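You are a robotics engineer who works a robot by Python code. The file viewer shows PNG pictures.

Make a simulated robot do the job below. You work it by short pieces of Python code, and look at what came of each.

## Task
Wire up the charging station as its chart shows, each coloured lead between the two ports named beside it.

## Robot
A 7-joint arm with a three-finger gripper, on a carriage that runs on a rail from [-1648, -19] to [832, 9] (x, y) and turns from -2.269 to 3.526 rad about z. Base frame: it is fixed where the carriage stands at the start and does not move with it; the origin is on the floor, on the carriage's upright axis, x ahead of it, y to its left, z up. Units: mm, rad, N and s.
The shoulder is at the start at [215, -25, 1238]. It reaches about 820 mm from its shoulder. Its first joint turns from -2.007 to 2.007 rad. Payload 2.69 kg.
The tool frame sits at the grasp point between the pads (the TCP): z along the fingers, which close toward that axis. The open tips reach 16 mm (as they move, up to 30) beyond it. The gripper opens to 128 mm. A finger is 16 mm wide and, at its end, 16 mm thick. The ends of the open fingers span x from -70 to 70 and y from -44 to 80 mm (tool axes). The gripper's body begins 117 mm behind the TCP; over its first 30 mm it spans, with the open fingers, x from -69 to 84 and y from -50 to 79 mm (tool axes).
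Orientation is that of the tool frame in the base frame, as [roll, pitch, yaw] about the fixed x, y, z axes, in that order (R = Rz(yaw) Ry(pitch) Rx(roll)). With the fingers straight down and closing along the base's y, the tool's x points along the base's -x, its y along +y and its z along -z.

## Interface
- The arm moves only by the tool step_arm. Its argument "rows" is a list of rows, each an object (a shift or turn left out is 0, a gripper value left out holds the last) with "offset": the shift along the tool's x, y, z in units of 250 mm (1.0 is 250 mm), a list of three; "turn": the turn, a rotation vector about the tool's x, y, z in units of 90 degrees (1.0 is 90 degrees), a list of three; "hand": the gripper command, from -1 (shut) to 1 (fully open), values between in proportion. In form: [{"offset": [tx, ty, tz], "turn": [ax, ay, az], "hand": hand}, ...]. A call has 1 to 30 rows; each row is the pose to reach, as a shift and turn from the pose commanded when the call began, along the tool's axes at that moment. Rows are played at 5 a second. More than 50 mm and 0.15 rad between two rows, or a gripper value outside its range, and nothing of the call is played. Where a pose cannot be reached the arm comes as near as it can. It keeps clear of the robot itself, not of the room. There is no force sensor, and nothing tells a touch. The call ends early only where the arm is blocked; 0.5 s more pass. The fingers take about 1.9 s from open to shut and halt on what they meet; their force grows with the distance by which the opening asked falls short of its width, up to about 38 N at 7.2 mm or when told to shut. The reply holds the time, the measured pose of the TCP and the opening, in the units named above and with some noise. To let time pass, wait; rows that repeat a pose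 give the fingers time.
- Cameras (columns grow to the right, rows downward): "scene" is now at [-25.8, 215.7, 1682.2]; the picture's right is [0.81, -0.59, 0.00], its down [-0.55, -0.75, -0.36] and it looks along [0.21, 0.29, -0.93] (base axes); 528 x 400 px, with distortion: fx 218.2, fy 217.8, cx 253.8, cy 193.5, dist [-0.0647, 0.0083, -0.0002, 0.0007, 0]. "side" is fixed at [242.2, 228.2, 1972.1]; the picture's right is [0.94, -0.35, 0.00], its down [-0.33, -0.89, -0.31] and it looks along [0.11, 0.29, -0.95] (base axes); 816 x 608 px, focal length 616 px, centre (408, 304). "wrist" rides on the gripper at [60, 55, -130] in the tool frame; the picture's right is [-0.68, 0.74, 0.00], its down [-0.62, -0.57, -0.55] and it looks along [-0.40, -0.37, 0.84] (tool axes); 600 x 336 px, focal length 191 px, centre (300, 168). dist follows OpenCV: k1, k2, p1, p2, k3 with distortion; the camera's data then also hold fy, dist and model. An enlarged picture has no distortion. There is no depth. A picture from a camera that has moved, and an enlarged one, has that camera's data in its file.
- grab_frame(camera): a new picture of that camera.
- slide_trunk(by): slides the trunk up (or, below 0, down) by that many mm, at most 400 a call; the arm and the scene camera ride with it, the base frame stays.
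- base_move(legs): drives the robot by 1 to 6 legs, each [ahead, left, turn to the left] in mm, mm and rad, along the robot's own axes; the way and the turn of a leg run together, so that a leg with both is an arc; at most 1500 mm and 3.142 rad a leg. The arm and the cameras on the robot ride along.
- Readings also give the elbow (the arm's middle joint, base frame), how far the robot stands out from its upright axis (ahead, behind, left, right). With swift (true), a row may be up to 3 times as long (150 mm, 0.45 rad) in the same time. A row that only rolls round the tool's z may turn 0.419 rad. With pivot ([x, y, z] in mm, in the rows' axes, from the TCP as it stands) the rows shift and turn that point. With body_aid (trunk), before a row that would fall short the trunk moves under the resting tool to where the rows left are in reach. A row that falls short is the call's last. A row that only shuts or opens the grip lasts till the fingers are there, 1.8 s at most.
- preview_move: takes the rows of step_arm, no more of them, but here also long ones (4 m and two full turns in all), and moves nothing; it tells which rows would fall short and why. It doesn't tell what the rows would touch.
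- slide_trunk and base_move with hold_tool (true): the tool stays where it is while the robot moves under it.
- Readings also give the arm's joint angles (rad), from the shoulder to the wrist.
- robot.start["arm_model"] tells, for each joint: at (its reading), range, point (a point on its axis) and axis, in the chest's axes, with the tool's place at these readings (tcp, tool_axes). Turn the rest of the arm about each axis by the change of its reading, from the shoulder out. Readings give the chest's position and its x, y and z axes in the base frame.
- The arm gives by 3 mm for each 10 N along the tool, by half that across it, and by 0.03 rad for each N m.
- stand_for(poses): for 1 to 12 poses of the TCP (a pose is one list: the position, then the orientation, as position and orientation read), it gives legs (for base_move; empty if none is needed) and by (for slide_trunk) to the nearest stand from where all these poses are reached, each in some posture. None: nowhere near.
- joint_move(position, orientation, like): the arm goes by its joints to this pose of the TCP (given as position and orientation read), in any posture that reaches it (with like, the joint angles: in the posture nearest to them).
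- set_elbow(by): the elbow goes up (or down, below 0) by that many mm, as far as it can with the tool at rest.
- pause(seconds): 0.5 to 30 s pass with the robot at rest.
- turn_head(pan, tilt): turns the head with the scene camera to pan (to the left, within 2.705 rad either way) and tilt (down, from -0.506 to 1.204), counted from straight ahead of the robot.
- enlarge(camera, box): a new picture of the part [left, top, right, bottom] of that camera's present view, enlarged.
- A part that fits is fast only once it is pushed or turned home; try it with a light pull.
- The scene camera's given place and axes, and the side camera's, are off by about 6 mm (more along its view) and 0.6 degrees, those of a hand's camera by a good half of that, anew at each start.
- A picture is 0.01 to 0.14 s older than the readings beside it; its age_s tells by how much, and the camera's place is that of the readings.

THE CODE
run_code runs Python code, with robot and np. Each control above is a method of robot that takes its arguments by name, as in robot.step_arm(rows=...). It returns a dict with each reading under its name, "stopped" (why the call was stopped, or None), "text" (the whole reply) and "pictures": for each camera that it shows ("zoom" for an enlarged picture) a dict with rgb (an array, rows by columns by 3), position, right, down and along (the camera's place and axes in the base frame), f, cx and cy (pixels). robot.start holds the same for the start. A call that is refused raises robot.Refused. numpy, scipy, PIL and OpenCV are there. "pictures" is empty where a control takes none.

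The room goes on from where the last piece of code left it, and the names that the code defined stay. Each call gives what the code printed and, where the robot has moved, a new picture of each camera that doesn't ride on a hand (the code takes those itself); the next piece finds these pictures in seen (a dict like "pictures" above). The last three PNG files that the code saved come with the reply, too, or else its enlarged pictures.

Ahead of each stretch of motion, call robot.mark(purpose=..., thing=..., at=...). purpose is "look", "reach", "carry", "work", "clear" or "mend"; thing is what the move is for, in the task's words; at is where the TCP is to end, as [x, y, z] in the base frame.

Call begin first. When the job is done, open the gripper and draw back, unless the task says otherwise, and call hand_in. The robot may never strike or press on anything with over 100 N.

Request:
begin()

```text
The code runs in /workdir/runs/start0.
time: 0.0
position: [349.2, 223.6, 1128.0]
orientation: [-3.14, -0.001, 3.141]
grip_width: 128.1
joint angles: [0.162, -1.234, 0.176, 2.117, -0.264, 0.991, 0.808]
elbow: [256.1, 46.9, 1532.9]
trunk travel left (down, up): [-875.0, 115.0]
robot x, y, heading: [2.3, 1.1, -0.001]
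stands out: [1043.0, 1860.0, 312.0, 218.0]
chest position: [-1.0, -1.0, 1257.8]
chest axes: [[1.0, 0.0, 0.0], [0.0, 1.0, 0.0], [0.0, 0.0, 1.0]]
head pan, tilt: [0.941, 1.201]
at 0 s; pictures: scene, side
```

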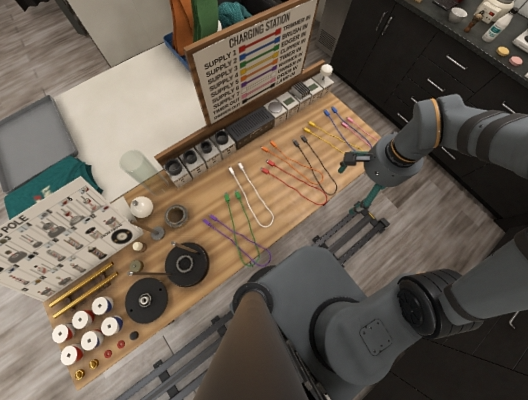

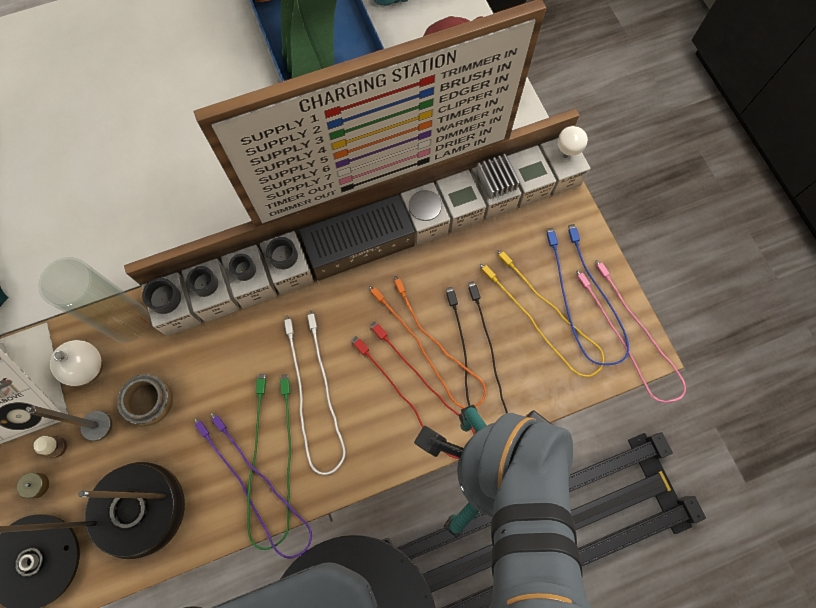

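```python
print(robot.start.keys())
for k,v in robot.start.items():
    if k not in('pictures',): print(k, v)
for k,p in robot.start['pictures'].items():
    print(k,{a:b for a,b in p.items() if a!='rgb'})
r=robot.enlarge(camera='side',box=[190,0,560,230])
r=robot.enlarge(camera='side',box=[130,220,330,350])
r=robot.enlarge(camera='side',box=[400,120,600,260])
```

```text
dict_keys(['stopped', 'text', 'time', 'position', 'orientation', 'grip_width', 'joint angles', 'elbow', 'trunk travel left (down, up)', 'robot x, y, heading', 'stands out', 'chest position', 'chest axes', 'head pan, tilt', 'pictures', 'arm_model'])
stopped None
text time: 0.0
position: [349.2, 223.6, 1128.0]
orientation: [-3.14, -0.001, 3.141]
grip_width: 128.1
joint angles: [0.162, -1.234, 0.176, 2.117, -0.264, 0.991, 0.808]
elbow: [256.1, 46.9, 1532.9]
trunk travel left (down, up): [-875.0, 115.0]
robot x, y, heading: [2.3, 1.1, -0.001]
stands out: [1043.0, 1860.0, 312.0, 218.0]
chest position: [-1.0, -1.0, 1257.8]
chest axes: [[1.0, 0.0, 0.0], [0.0, 1.0, 0.0], [0.0, 0.0, 1.0]]
head pan, tilt: [0.941, 1.201]
time 0.0
position [349.2, 223.6, 1128.0]
orientation [-3.14, -0.001, 3.141]
grip_width 128.1
joint angles [0.162, -1.234, 0.176, 2.117, -0.264, 0.991, 0.808]
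elbow [256.1, 46.9, 1532.9]
trunk travel left (down, up) [-875.0, 115.0]
robot x, y, heading [2.3, 1.1, -0.001]
stands out [1043.0, 1860.0, 312.0, 218.0]
chest position [-1.0, -1.0, 1257.8]
chest axes [[1.0, 0.0, 0.0], [0.0, 1.0, 0.0], [0.0, 0.0, 1.0]]
head pan, tilt [0.941, 1.201]
arm_model {'at': [0.16232, -1.23377, 0.17645, 2.11674, -0.26372, 0.99065, 0.80756], 'range': [[-1.95477, 1.95477], [-2.35619, 2.35619], [-0.31416, 2.70526], [0.03491, 2.56563], [-2.86234, 2.86234], [-2.86234, 2.86234], [-3.00197, 3.00197]], 'point': [[60.0, 0.0, -100.0], [214.9, -25.4, -20.0], [214.9, -25.4, 0.0], [255.6, 49.2, 276.6], [293.6, 118.8, 253.6], [350.5, 223.1, 148.8], [350.5, 223.1, 78.8]], 'axis': [[0.0, 0.0, -1.0], [0.0, 0.0, -1.0], [-0.8779, 0.4789, 0.0], [-0.8779, 0.4789, 0.0], [0.3592, 0.6586, -0.6612], [-0.6257, 0.5987, -0.5001], [-0.0001, 0.0001, -1.0]], 'slides': [False, False, False, False, False, False, False], 'tcp': [350.5, 223.2, -131.2], 'tool_axes': [[-1.0, 0.0001, 0.0001], [0.0001, 1.0, 0.0001], [-0.0001, 0.0001, -1.0]]}
scene {'position': array([ -25.8,  215.7, 1682.2]), 'right': array([ 0.8078, -0.5894,  0.    ]), 'down': array([-0.5494, -0.7529, -0.3624]), 'along': array([ 0.2136,  0.2927, -0.932 ]), 'f': 218.2, 'cx': 253.8, 'cy': 193.5, 'fy': 217.8, 'dist': array([-0.0647,  0.0083, -0.0002,  0.0007,  0.    ]), 'model': 'radial', 'age_s': 0.037}
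wrist {'position': array([ 291. ,  277.9, 1256.9]), 'right': array([ 0.6774,  0.7357, -0.0016]), 'down': array([ 0.6157, -0.5657,  0.5485]), 'along': array([ 0.4026, -0.3725, -0.8362]), 'f': 191.1, 'cx': 300.0, 'cy': 168.0, 'age_s': 0.028}
side {'position': array([ 242.2,  228.2, 1972.1]), 'right': array([ 0.9366, -0.3504,  0.    ]), 'down': array([-0.3335, -0.8915, -0.3067]), 'along': array([ 0.1074,  0.2872, -0.9518]), 'f': 616.3, 'cx': 408.0, 'cy': 304.0, 'age_s': 0.024}
at 0 s; pictures: 002_zoom.png, 003_zoom.png, 004_zoom.png
```

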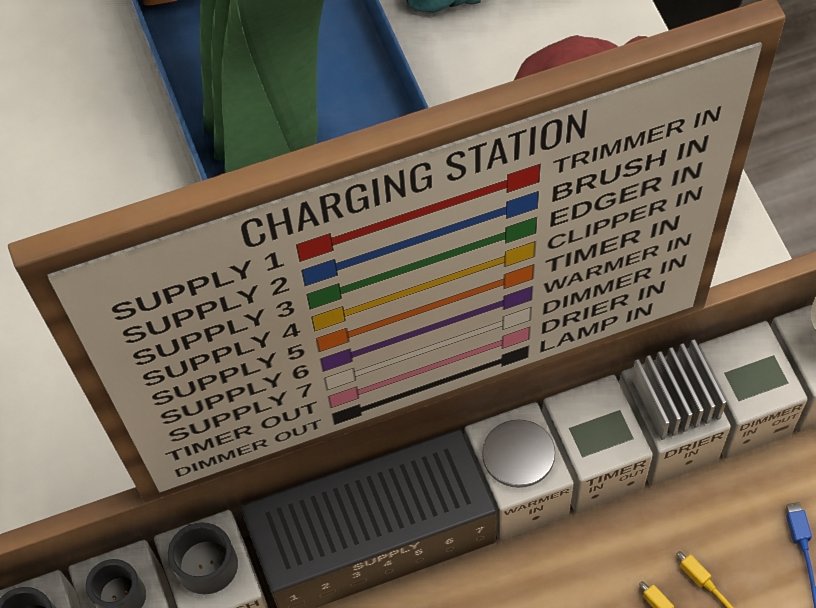

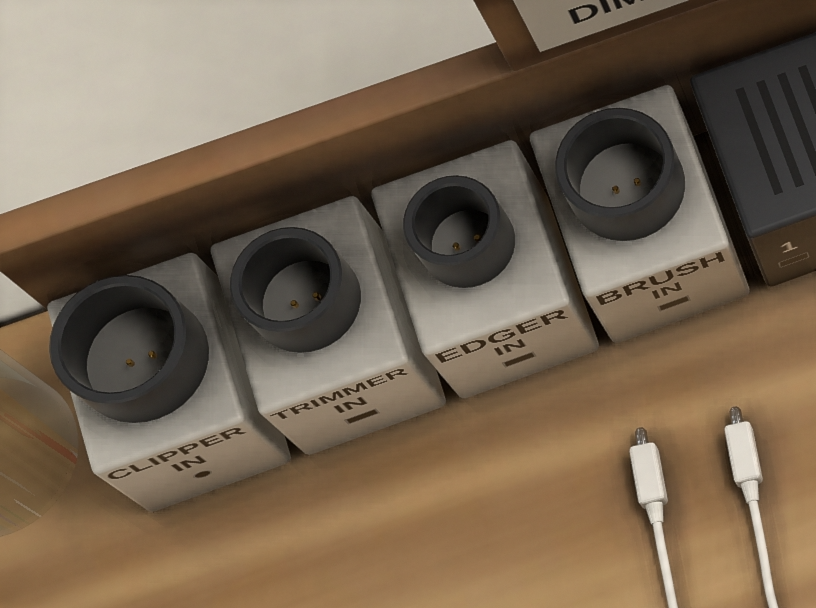

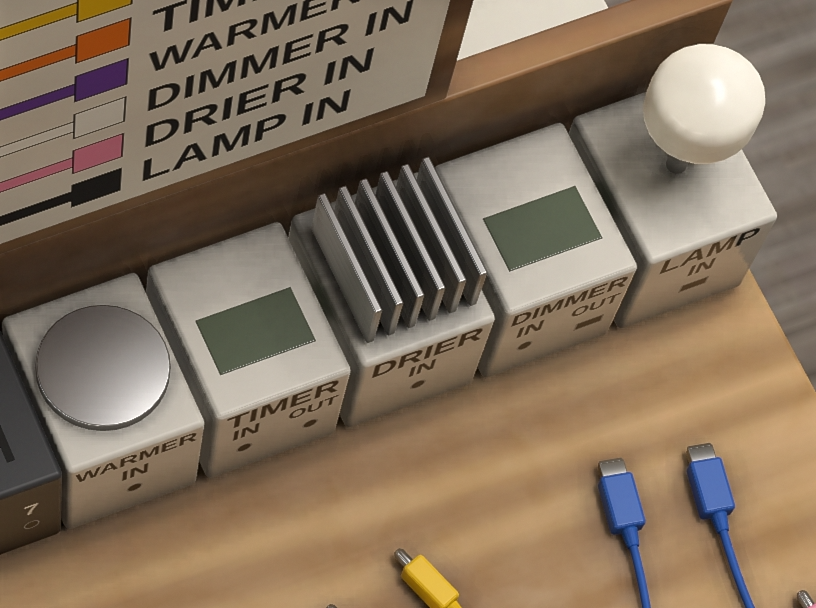

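```python
from PIL import Image
r=robot.enlarge(camera='side',box=[290,190,426,292])
r=robot.enlarge(camera='side',box=[330,240,530,390])
r=robot.enlarge(camera='side',box=[170,290,370,440])
```

```text
at 0 s; pictures: 005_zoom.png, 006_zoom.png, 007_zoom.png
```

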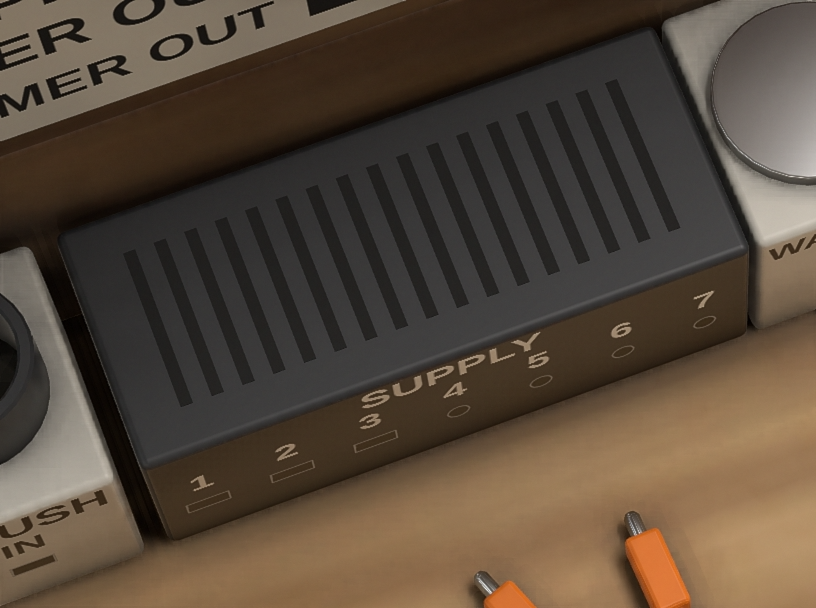

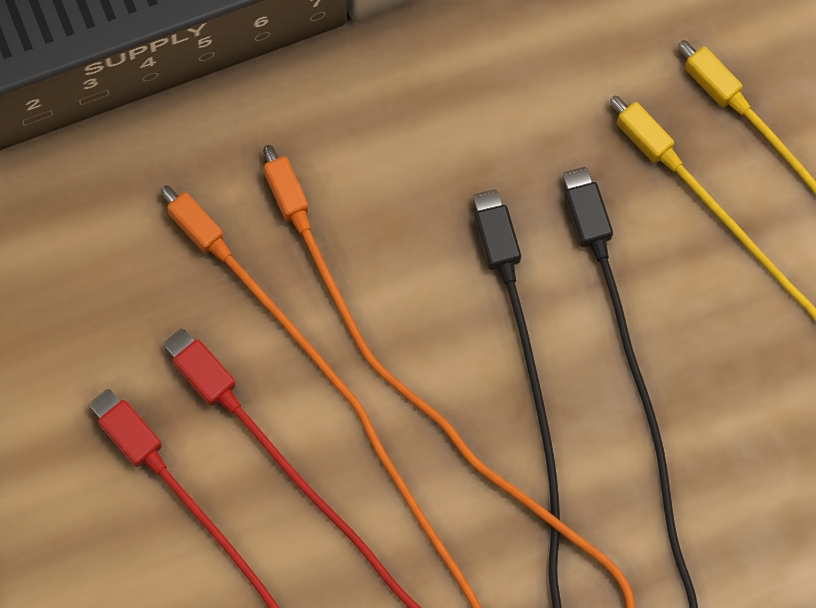

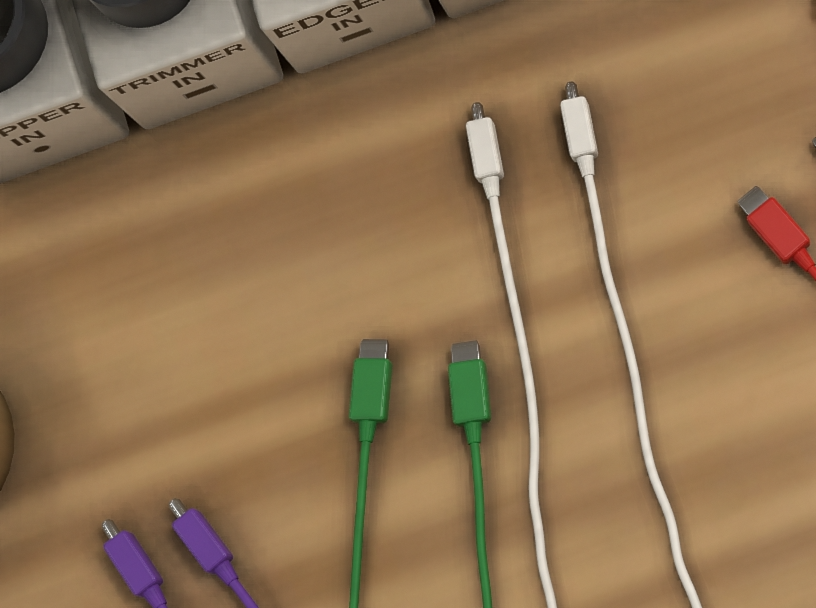

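```python
r=robot.enlarge(camera='side',box=[470,200,700,420])
Image.fromarray(r['pictures']['zoom']['rgb']).save('a.png')
r=robot.enlarge(camera='scene',box=[140,50,400,250])
Image.fromarray(r['pictures']['zoom']['rgb']).save('b.png')
r=robot.grab_frame(camera='wrist')
Image.fromarray(r['pictures']['wrist']['rgb']).resize((1200,672)).save('c.png')
```

```text
at 0 s; pictures: a.png, b.png, c.png
```

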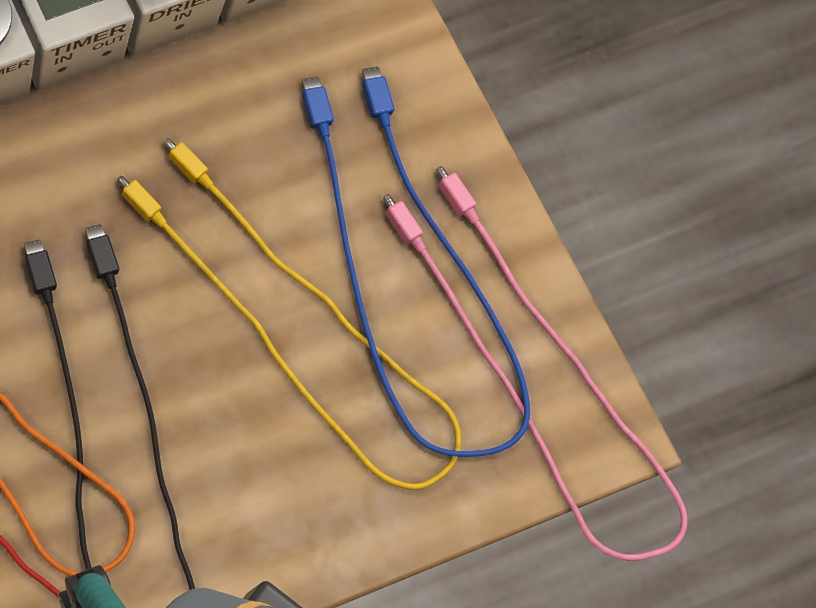

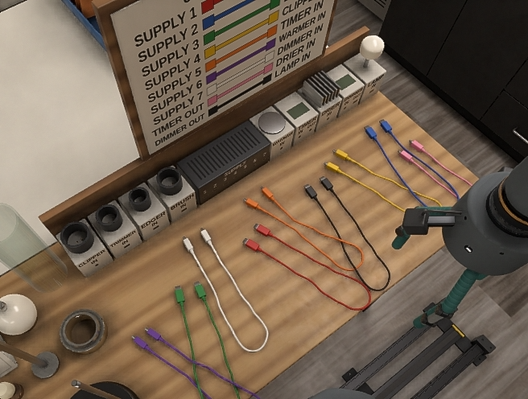

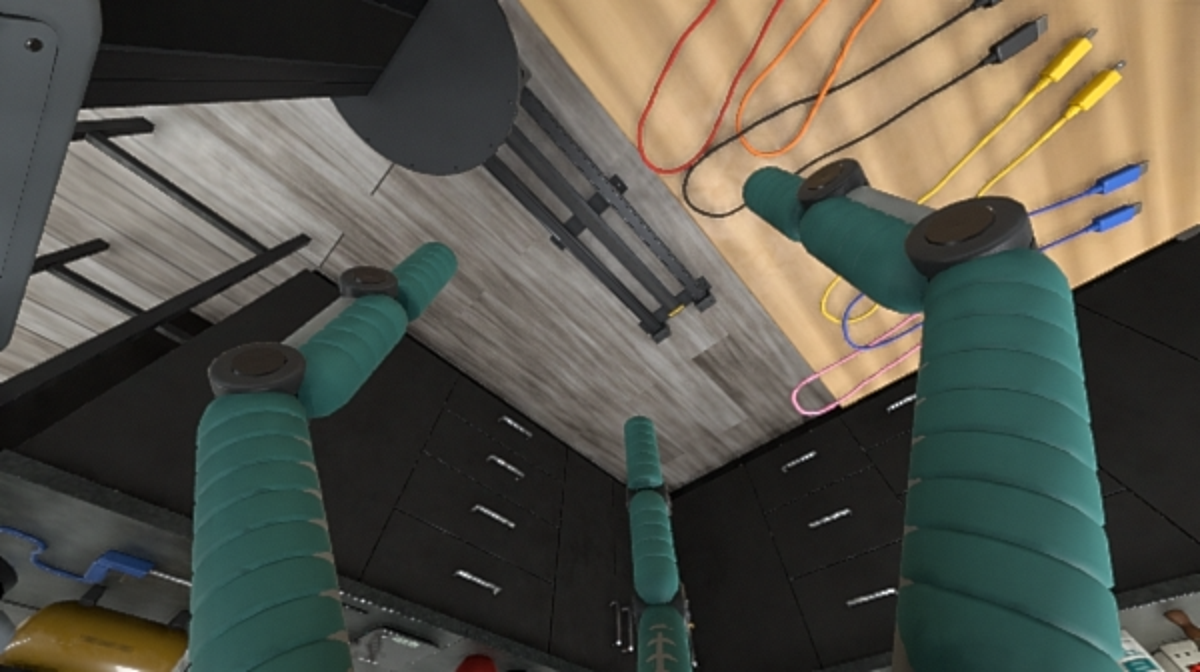

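```python
import cv2, pickle, time
from scipy.spatial.transform import Rotation as Rot
from scipy.optimize import least_squares
np.set_printoptions(precision=2,suppress=True,linewidth=160)
def zoom(cam,box):
    r=robot.enlarge(camera=cam,box=[float(b) for b in box]); p=r['pictures']['zoom']; p['cam']=cam; 
    p['tcp']=np.array(r.get('position',[np.nan]*3)); p['ori']=np.array(r.get('orientation',[np.nan]*3))
    return p
def save(p,name,scale=1):
    im=Image.fromarray(p['rgb'] if isinstance(p,dict) else p)
    if scale!=1: im=im.resize((int(im.width*scale),int(im.height*scale)),Image.BICUBIC)
    im.save(name)
r=robot.enlarge(camera='wrist',box=[440,0,600,130])
print({k:v for k,v in r.items() if k!='pictures'})
p=r['pictures']['zoom']; print({a:b for a,b in p.items() if a!='rgb'},p['rgb'].shape)
W0=p
S0=zoom('scene',[280,90,400,180]); print({a:b for a,b in S0.items() if a!='rgb'},S0['rgb'].shape)
D0=zoom('side',[430,200,630,350]); print({a:b for a,b in D0.items() if a!='rgb'},D0['rgb'].shape)
save(W0,'a.png',2);save(S0,'b.png',2);save(D0,'c.png')
```

```text
{'stopped': None, 'text': '2.59 times; it has an f, cx and cy of its own', '2.59 times; it has an f, cx and cy of its own': ''}
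{'position': array([ 291. ,  277.9, 1256.9]), 'right': array([ 0.68,  0.74, -0.  ]), 'down': array([ 0.62, -0.57,  0.55]), 'along': array([ 0.4 , -0.37, -0.84]), 'f': 494.0, 'cx': -175.4, 'cy': 434.2, 'age_s': 0.028} (336, 600, 3)
{'position': array([ -25.8,  215.7, 1682.2]), 'right': array([ 0.81, -0.59,  0.  ]), 'down': array([-0.55, -0.75, -0.36]), 'along': array([ 0.21,  0.29, -0.93]), 'f': 912.9, 'cx': -110.0, 'cy': 454.1, 'age_s': 0.037, 'cam': 'scene', 'tcp': array([nan, nan, nan]), 'ori': array([nan, nan, nan])} (399, 528, 3)
{'position': array([ 242.2,  228.2, 1972.1]), 'right': array([ 0.94, -0.35,  0.  ]), 'down': array([-0.33, -0.89, -0.31]), 'along': array([ 0.11,  0.29, -0.95]), 'f': 2498.1, 'cx': -86.5, 'cy': 421.5, 'age_s': 0.024, 'cam': 'side', 'tcp': array([nan, nan, nan]), 'ori': array([nan, nan, nan])} (608, 816, 3)
at 0 s; pictures: a.png, b.png, c.png
```

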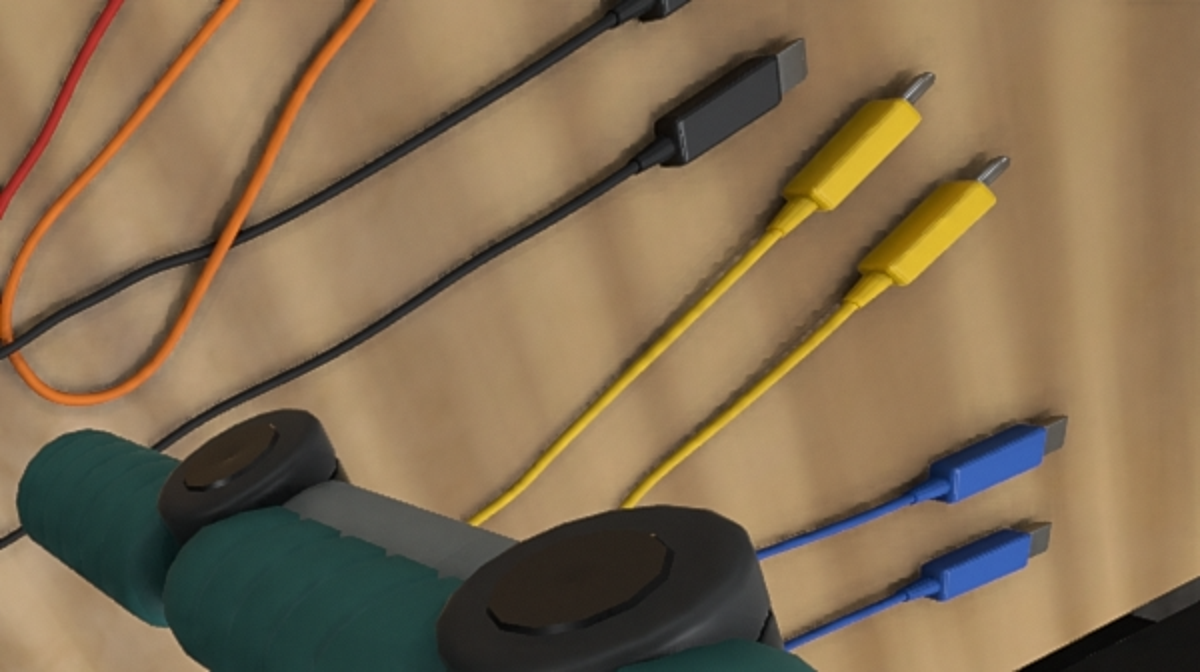

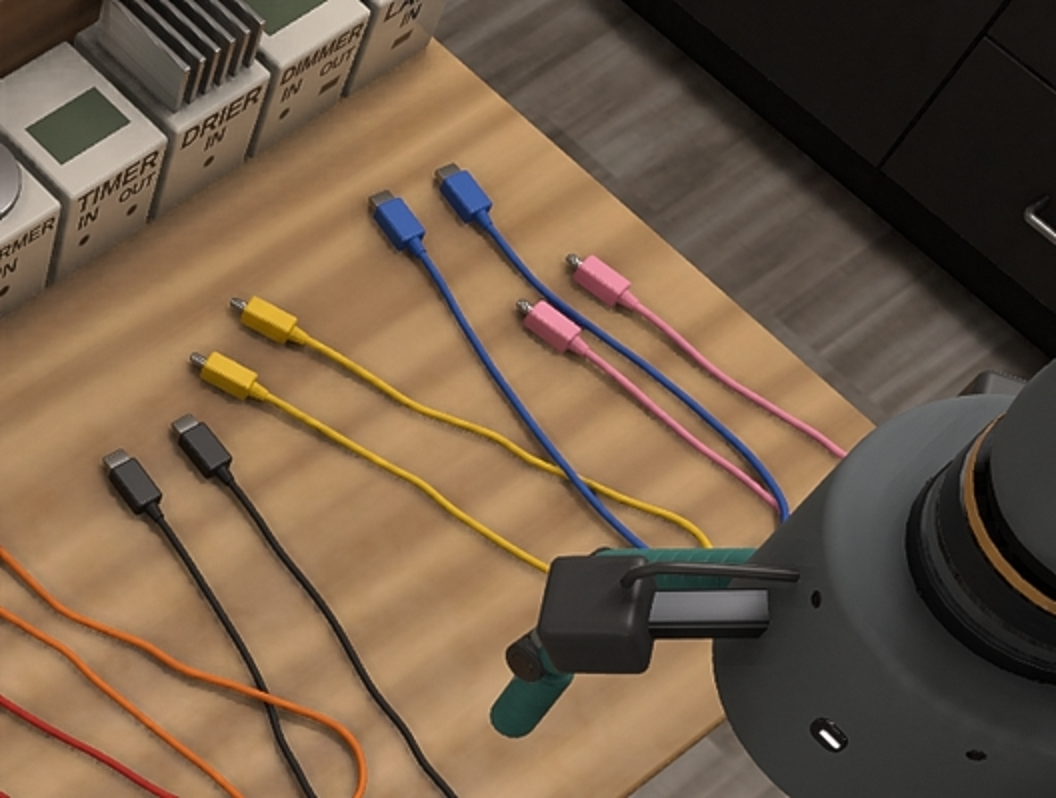

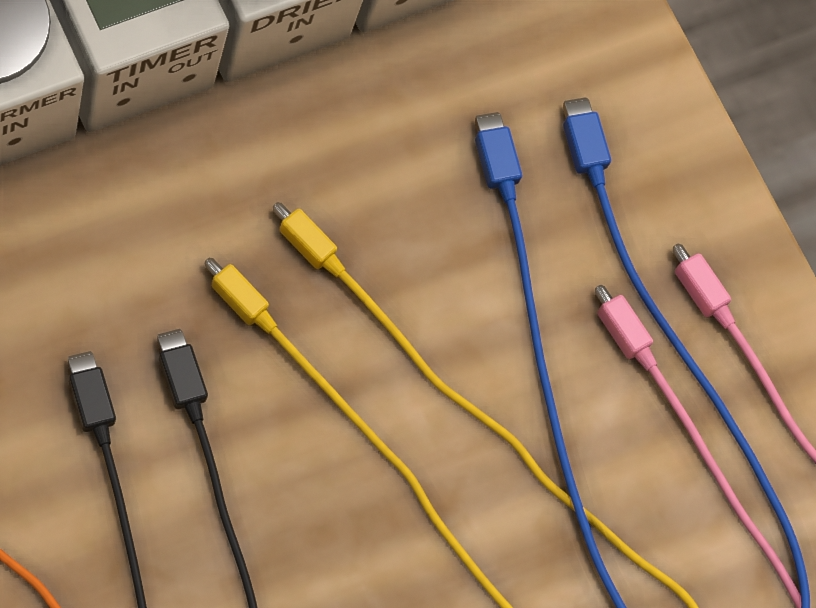

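```python
def ray(p,u,v):
    d=p['along']+p['right']*(u-p['cx'])/p['f']+p['down']*(v-p['cy'])/p['f']
    return np.array(p['position'],float),d/np.linalg.norm(d)
def proj(p,X):
    d=np.asarray(X,float)-p['position']; z=d@p['along']
    return np.stack([p['cx']+p['f']*(d@p['right'])/z,p['cy']+p['f']*(d@p['down'])/z],-1)
def tri(rays):
    A=np.zeros((3,3));b=np.zeros(3)
    for o,d in rays:
        M=np.eye(3)-np.outer(d,d);A+=M;b+=M@o
    X=np.linalg.solve(A,b)
    return X,[float(np.linalg.norm(np.cross(X-o,d))) for o,d in rays]
def onplane(p,u,v,z=None,y=None):
    o,d=ray(p,u,v)
    t=(z-o[2])/d[2] if z is not None else (y-o[1])/d[1]
    return o+t*d
pts={'yl':((932,76),(194,356),(209,261)),'yr':((1007,160),(233,302),(277,205)),
'yl_r':((772,232),(270,397),(273,330)),'yr_r':((848,301),(307,341),(342,273)),
'bl':((1066,428),(378,195),(488,115)),'br':((1050,535),(445,168),(576,100)),
'bl_r':((915,494),(422,254),(510,200)),'br_r':((905,594),(490,227),(600,186)),
'kr':((805,56),(181,418),(170,332)),'kr_r':((637,165),(229,481),(197,420))}
for k,(w,s,d) in pts.items():
    R=[ray(W0,w[0]/2,w[1]/2),ray(S0,s[0]/2,s[1]/2),ray(D0,*d)]
    print(k,*tri(R),'ws',tri(R[:2])[0],'wd',tri([R[0],R[2]])[0],'sd',tri(R[1:])[0])
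```

```text
yl [524.33 587.93 877.52] [2.24440609437943, 5.672299386133557, 3.710802743554763] ws [540.02 604.71 854.4 ] wd [522.83 582.9  880.84] sd [520.47 585.97 885.2 ]
yr [565.98 603.26 876.07] [2.448323670226176, 5.633952140507631, 3.5554317796472055] ws [584.32 621.23 851.91] wd [564.42 598.35 879.11] sd [561.9  601.43 883.31]
yl_r [539.26 545.08 876.49] [2.316030271917217, 5.196553584052902, 2.9613136775217055] ws [556.77 560.51 851.47] wd [538.38 541.89 877.05] sd [535.3  543.23 885.3 ]
yr_r [581.35 561.31 873.83] [2.170365119295806, 5.553931457345678, 3.460272631708819] ws [601.91 578.65 847.2 ] wd [580.39 557.96 874.22] sd [577.18 559.2  882.74]
bl [679.9  611.26 874.54] [2.672274905044182, 6.062490574873322, 3.514161687332503] ws [707.06 631.94 846.6 ] wd [678.65 607.4  875.1 ] sd [674.04 608.63 884.3 ]
br [722.92 603.08 874.96] [2.9931363388692747, 6.021087835154861, 3.1917513635609365] ws [753.5  623.74 846.  ] wd [721.81 599.53 875.05] sd [716.45 600.57 885.02]
bl_r [670.69 566.98 875.16] [2.265718723834272, 5.5889668840111755, 3.388999368269598] ws [698.23 585.97 846.05] wd [669.78 563.82 875.11] sd [665.73 564.9  884.03]
br_r [714.12 558.57 874.73] [2.4199186239991786, 5.662744571608362, 3.3117821490925428] ws [745.32 577.71 844.36] wd [713.37 555.64 874.17] sd [708.55 556.47 884.08]
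kr [494.09 562.37 875.5 ] [2.2884950617528723, 5.981728790200279, 3.964820393763407] ws [509.15 578.94 850.96] wd [492.53 556.97 879.59] sd [490.39 560.57 883.37]
kr_r [489.34 518.07 875.15] [2.3169912016368617, 5.894873452834517, 3.911440505634665] ws [506.56 534.65 846.34] wd [487.6  512.65 880.42] sd [486.28 517.16 881.18]
at 0 s; pictures: none, as the robot has not moved
```

```python
Zs={}
Zs['d1']=zoom('side',[140,260,276,362]);Zs['d2']=zoom('side',[230,220,366,322]);Zs['d3']=zoom('side',[320,190,456,292]);Zs['d4']=zoom('side',[400,160,536,262]);Zs['d5']=zoom('side',[470,130,606,232])
Zs['s1']=zoom('scene',[155,135,243,201]);Zs['s2']=zoom('scene',[215,100,303,166]);Zs['s3']=zoom('scene',[260,65,348,131])
save(Zs['s1'],'a.png',2);save(Zs['s2'],'b.png',2);save(Zs['s3'],'c.png',2)
```

```text
at 0 s; pictures: a.png, b.png, c.png
```

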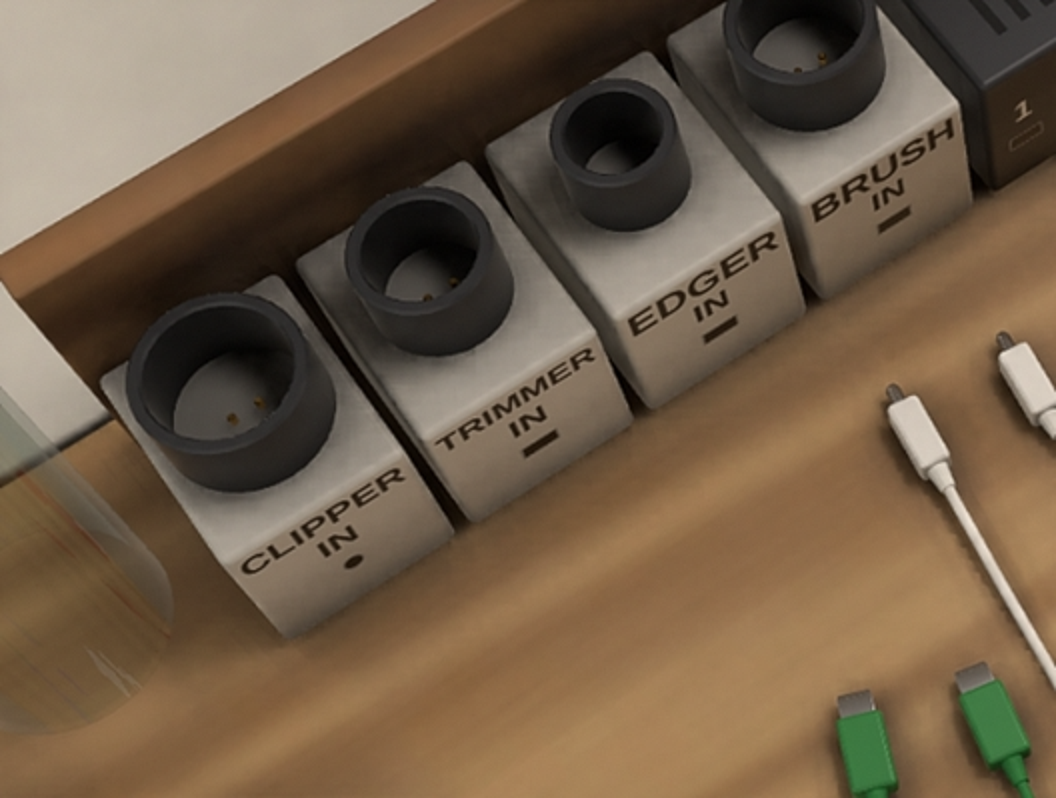

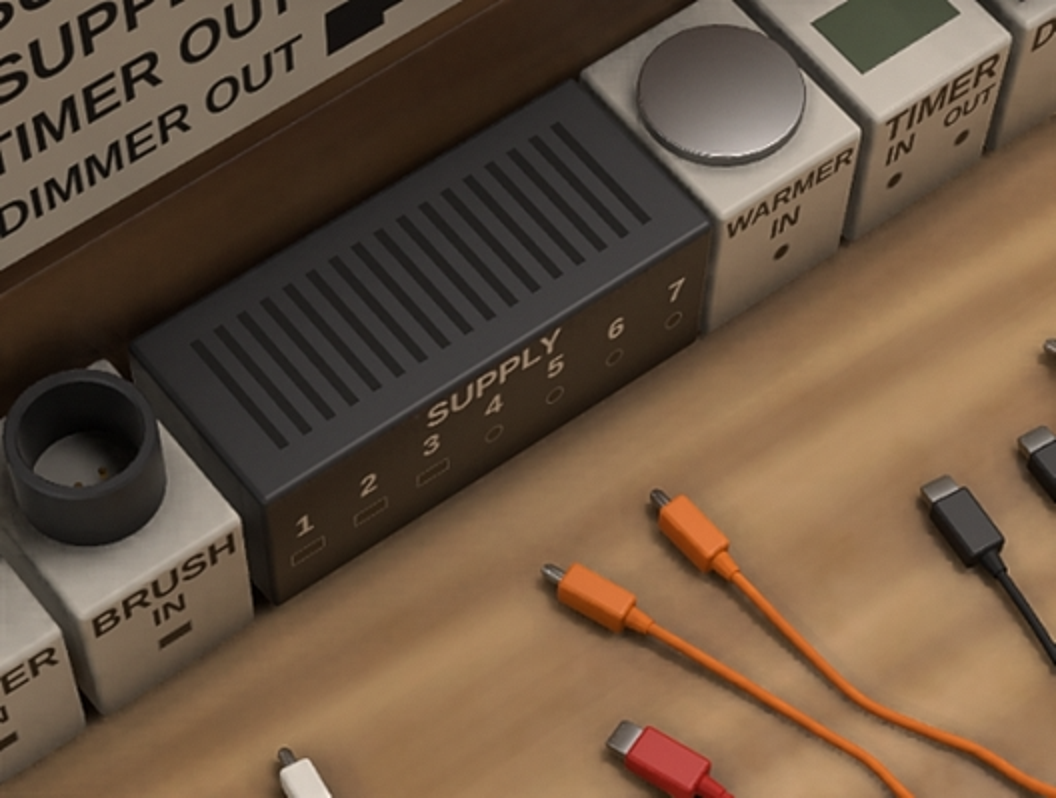

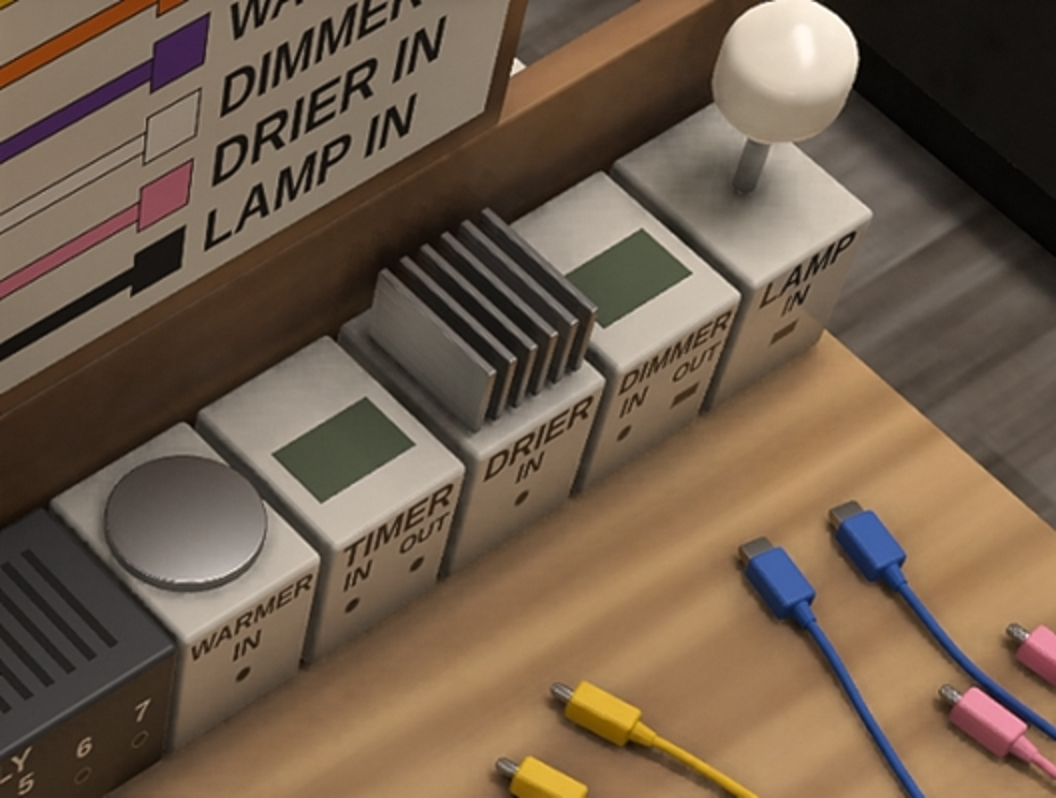

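```python
save(Zs['d1'],'a.png');save(Zs['d2'],'b.png');save(Zs['d3'],'c.png')
```

```text
at 0 s; pictures: a.png, b.png, c.png
```

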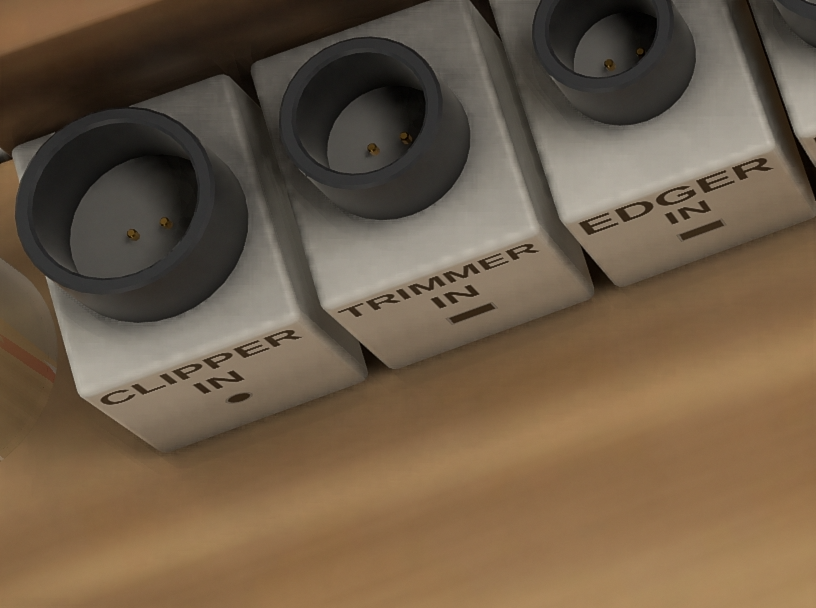

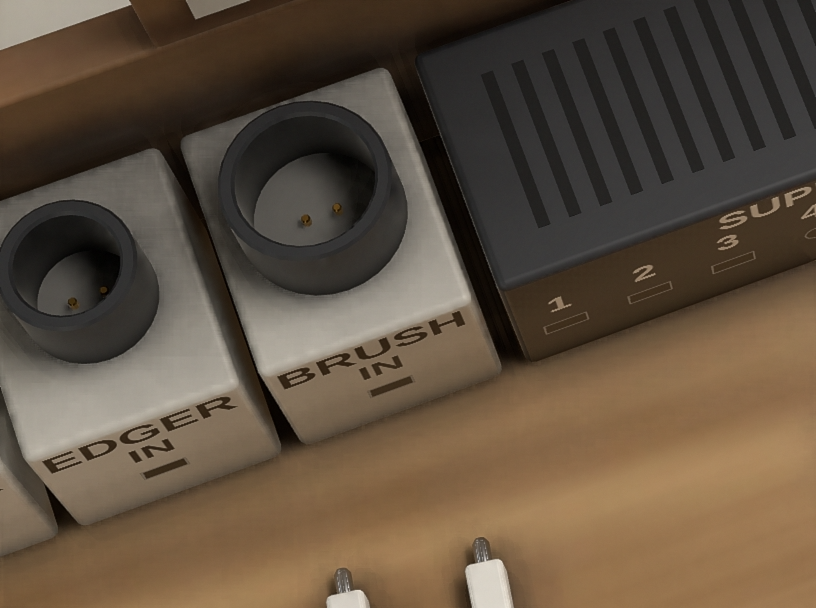

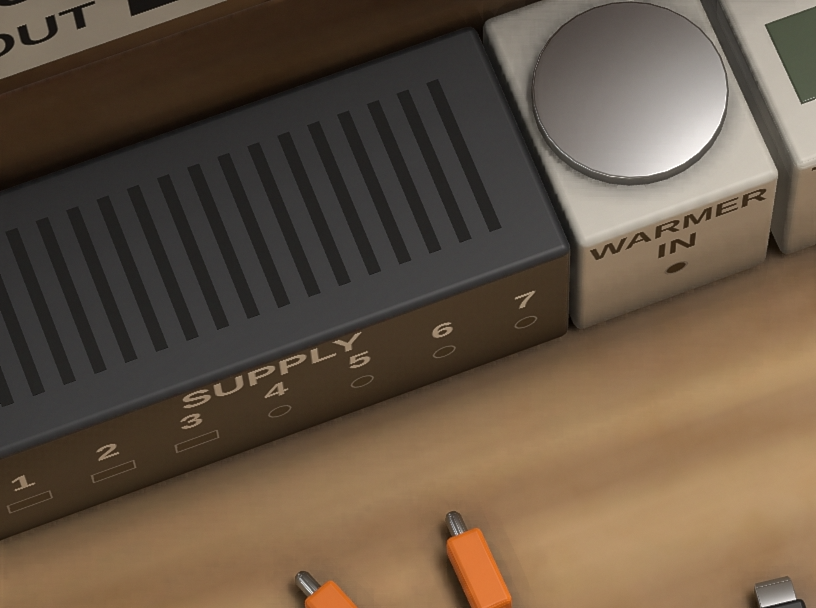

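```python
save(Zs['d4'],'a.png');save(Zs['d5'],'b.png')
```

```text
at 0 s; pictures: a.png, b.png
```

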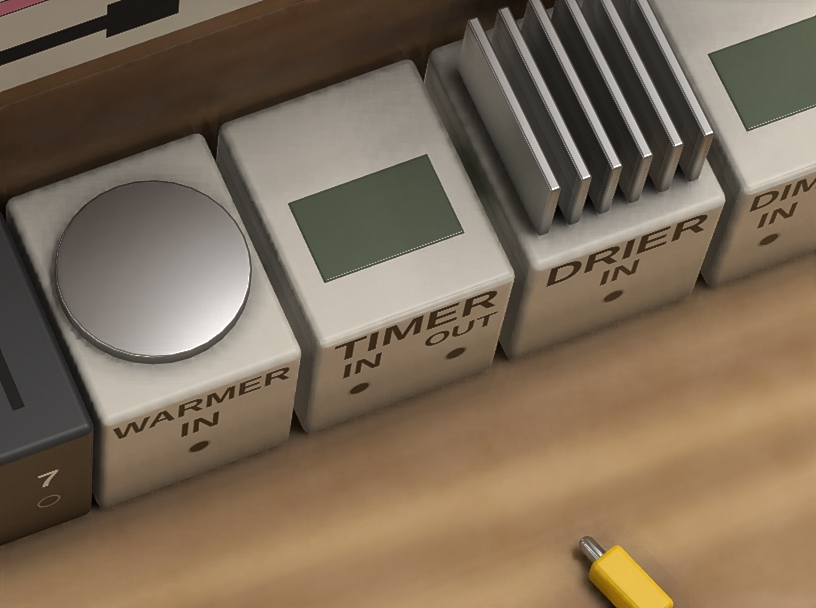

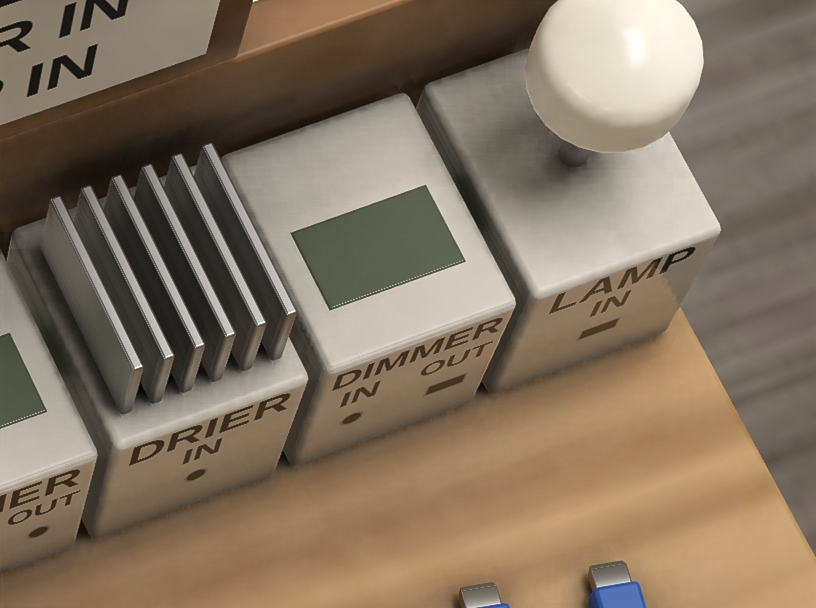

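```python
W0['cam']='wrist'
OBS=[]  # (pic, name, u, v, sigma_px)
def ob(p,name,u,v,s=1.0,scale=1): OBS.append((p,name,u/scale,v/scale,s))
for k,(w,s,d) in pts.items():
    ob(W0,'p_'+k,*w,1.5,2);ob(S0,'p_'+k,*s,1.5,2);ob(D0,'p_'+k,*d,2)
for z,dd in {'s1':{'CLIP':(353,562),'TRIM':(541,443),'EDG':(720,329),'BRU':(894,219),'S1':(1026,136)},
 's2':{'BRU':(175,635),'S1':(308,551),'S2':(370,511),'S3':(432,472),'S4':(494,433),'S5':(555,396),'S6':(614,358),'S7':(673,320),'WARM':(781,252),'TIN':(895,180),'TOUT':(962,137)},
 's3':{'S7':(140,739),'S6':(83,776),'WARM':(243,674),'TIN':(352,604),'TOUT':(417,564),'DRI':(522,498),'DIN':(624,433),'DOUT':(685,395),'LAMP':(784,332)}}.items():
    for k,uv in dd.items(): ob(Zs[z],k,*uv,0.7,2)
for z,dd in {'d1':{'CLIP':(238,398),'TRIM':(472,313),'EDG':(701,229)},
 'd2':{'EDG':(165,468),'BRU':(391,386),'S1':(566,323),'S2':(650,292),'S3':(733,262)},
 'd3':{'S1':(29,502),'S2':(113,471),'S3':(196,441),'S4':(279,411),'S5':(362,381),'S6':(444,351),'S7':(526,322),'WARM':(676,267)},
 'd4':{'S7':(49,501),'WARM':(199,446),'TIN':(360,388),'TOUT':(456,353),'DRI':(613,296),'DIN':(769,239)},
 'd5':{'TOUT':(38,532),'DRI':(196,475),'DIN':(351,418),'DOUT':(445,385),'LAMP':(598,329)}}.items():
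    for k,uv in dd.items(): ob(Zs[z],k,*uv,1.0)
# bench-level corners
ob(Zs['s1'],'p_wl',893,386,1.5,2);ob(Zs['s1'],'p_wr',1003,334,1.5,2);ob(Zs['d2'],'p_wl',343,571,2);ob(Zs['d2'],'p_wr',480,540,2)
ob(Zs['s2'],'p_ol',545,568,1.5,2);ob(Zs['s2'],'p_or',654,493,1.5,2);ob(Zs['d3'],'p_ol',299,575,2);ob(Zs['d3'],'p_or',452,514,2)
CAL={'side':np.zeros(6),'scene':np.zeros(6),'wrist':np.zeros(6)}
def corr(p,c=None):
    c=CAL[p['cam']] if c is None else c
    R=np.stack([p['right'],p['down'],p['along']],1); u,_,vt=np.linalg.svd(R);R=u@vt
    R2=R@Rot.from_rotvec(c[3:]).as_matrix()
    q=dict(p);q['position']=p['position']+R@c[:3];q['right'],q['down'],q['along']=R2.T
    return q
PORTS=['CLIP','TRIM','EDG','BRU','S1','S2','S3','S4','S5','S6','S7','WARM','TIN','TOUT','DRI','DIN','DOUT','LAMP']
def bundle(extra=None,verbose=True):
    names=sorted({o[1] for o in OBS})
    names=[n for n in names if len([o for o in OBS if o[1]==n])>1]
    X0=[tri([ray(corr(o[0]),o[2],o[3]) for o in OBS if o[1]==n])[0] for n in names]
    cams=['side','scene','wrist']
    pics={id(o[0]):o[0] for o in OBS}
    def res(x):
        C={c:np.r_[x[6*i:6*i+3],x[6*i+3:6*i+6]*1e-3] for i,c in enumerate(cams)}
        P=dict(zip(names,x[18:].reshape(-1,3)))
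        Q={k:corr(p,C[p['cam']]) for k,p in pics.items()}
        r=[]
        for o in OBS:
            if o[1] in P: r+=list((proj(Q[id(o[0])],P[o[1]])-[o[2],o[3]])/o[4])
        for c in cams:
            s=0.55 if c=='wrist' else 1
            r+=list(C[c][:3]/(np.array([3.5,3.5,6])*s))+list(C[c][3:]/(0.007*s))
        if extra: r+=list(extra(P))
        return np.array(r)
    x0=np.r_[np.concatenate([np.r_[CAL[c][:3],CAL[c][3:]*1e3] for c in cams]),np.ravel(X0)]
    s=least_squares(res,x0,loss='soft_l1',f_scale=2)
    for i,c in enumerate(cams): CAL[c]=np.r_[s.x[6*i:6*i+3],s.x[6*i+3:6*i+6]*1e-3]
    P=dict(zip(names,s.x[18:].reshape(-1,3)))
    if verbose: print('rms',np.sqrt(np.mean(s.fun**2)),{c:s.x[6*i:6*i+6] for i,c in enumerate(cams)})
    return P
def ex(P):
    r=[]
    z=np.array([P[k][2] for k in P if k.startswith('p_') and k[2] in 'ywo']); r+=list((z-z.mean())/0.7)
    z=np.array([P[k][2] for k in P if k.startswith('p_') and k[2] in 'bk']); r+=list((z-z.mean())/0.7)
    z=np.array([P['S%d'%i][2] for i in range(1,8)]); r+=list((z-z.mean())/0.2)
    return r
P=bundle(ex)
for k in PORTS+[k for k in P if k not in PORTS]: print(k,P[k])
```

```text
rms 0.2765626028213334 {'side': array([-1.08, -0.34, -1.8 ,  5.04,  1.46,  4.17]), 'scene': array([ 1.81, -0.  ,  0.82, -4.33,  1.21,  1.53]), 'wrist': array([-0.01, -0.25, -0.02, -0.68,  0.66, -1.33])}
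CLIP [-40.09 669.17 886.26]
TRIM [ 34.69 669.86 887.02]
EDG [108.81 671.22 886.63]
BRU [183.08 671.95 887.03]
S1 [241.16 672.51 887.18]
S2 [269.33 673.09 887.17]
S3 [297.32 673.42 887.17]
S4 [325.42 673.77 887.18]
S5 [353.64 673.99 887.17]
S6 [381.79 674.46 887.17]
S7 [409.98 674.72 887.19]
WARM [462.06 675.4  887.52]
TIN [518.29 675.85 888.13]
TOUT [552.11 676.18 888.38]
DRI [608.15 676.67 888.8 ]
DIN [664.2  677.51 889.02]
DOUT [697.98 677.53 889.23]
LAMP [753.68 678.   890.19]
p_bl [686.49 615.1  866.65]
p_bl_r [677.48 570.76 866.69]
p_br [730.19 606.91 866.67]
p_br_r [721.1  561.9  866.66]
p_kr [498.84 566.44 866.71]
p_kr_r [493.95 521.34 866.65]
p_ol [313.97 626.21 867.58]
p_or [366.88 628.42 867.53]
p_wl [149.3  626.05 867.58]
p_wr [192.86 620.42 867.59]
p_yl [529.97 593.12 867.76]
p_yl_r [544.5  549.01 867.5 ]
p_yr [571.68 607.78 867.65]
p_yr_r [585.96 564.09 867.35]
at 0 s; pictures: none, as the robot has not moved
```

```python
def rectify(p,x0,x1,y0,y1,z,res=0.25):
    q=corr(p)
    xs=np.arange(x0,x1,res);ys=np.arange(y1,y0,-res)
    X,Y=np.meshgrid(xs,ys);uv=proj(q,np.stack([X,Y,np.full_like(X,z)],-1)).astype(np.float32)-0.5
    return cv2.remap(p['rgb'],uv[...,0],uv[...,1],cv2.INTER_CUBIC)
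def grid(im,x0,y1,res,step=10,col=(0,255,255)):
    im=im.copy();h,w=im.shape[:2]
    for x in np.arange(np.ceil(x0/step)*step,x0+w*res,step):
        u=int(round((x-x0)/res)); ov=im.copy();cv2.line(ov,(u,0),(u,h),col,1); im=cv2.addWeighted(ov,.3,im,.7,0); cv2.putText(im,str(int(x)),(u+2,12),0,0.38,(255,255,255),1)
    for y in np.arange(np.floor(y1/step)*step,y1-h*res,-step):
        v=int(round((y1-y)/res)); ov=im.copy();cv2.line(ov,(0,v),(w,v),col,1); im=cv2.addWeighted(ov,.3,im,.7,0); cv2.putText(im,str(int(y)),(2,v-2),0,0.38,(255,255,255),1)
    return im
def around(cam,X,half):
    b=robot.grab_frame(camera=cam)['pictures'][cam]; b['cam']=cam
    q=corr(b); uv=proj(q,X)
    if cam=='scene':
        xn=np.array([(uv[0]-b['cx'])/b['f'],(uv[1]-b['cy'])/b['f']]); r2=xn@xn; k=b['dist']; xn=xn*(1+k[0]*r2+k[1]*r2*r2); uv=xn*b['f']+[b['cx'],b['cy']]
    H,Wd=b['rgb'].shape[:2]; hw=half; hh=half*H/Wd
    u=np.clip(uv[0],hw,Wd-hw);v=np.clip(uv[1],hh,H-hh)
    return zoom(cam,[u-hw,v-hh,u+hw,v+hh])
def topmap(x0=-200,x1=850,y0=180,y1=720,z=865,res=0.75):
    out=None
    for box in ([100,150,440,405],[400,100,740,355],[100,350,440,605],[400,300,740,555]):
        p=zoom('side',box); q=corr(p)
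        xs=np.arange(x0,x1,res);ys=np.arange(y1,y0,-res);X,Y=np.meshgrid(xs,ys)
        uv=proj(q,np.stack([X,Y,np.full_like(X,z)],-1)).astype(np.float32)-0.5
        im=cv2.remap(p['rgb'],uv[...,0],uv[...,1],cv2.INTER_LINEAR)
        ok=(uv[...,0]>1)&(uv[...,0]<814)&(uv[...,1]>1)&(uv[...,1]<606)
        if out is None: out=np.zeros_like(im)
        out[ok]=im[ok]
    return grid(out,x0,y1,res,50)
save(topmap(),'a.png')
p=around('side',[520,570,868],68); save(grid(rectify(p,430,600,505,625,870,0.15),430,625,0.15),'b.png')
p=around('wrist',[520,560,868],50); save(p,'c.png',2); W1=p
```

```text
at 0 s; pictures: a.png, b.png, c.png
```

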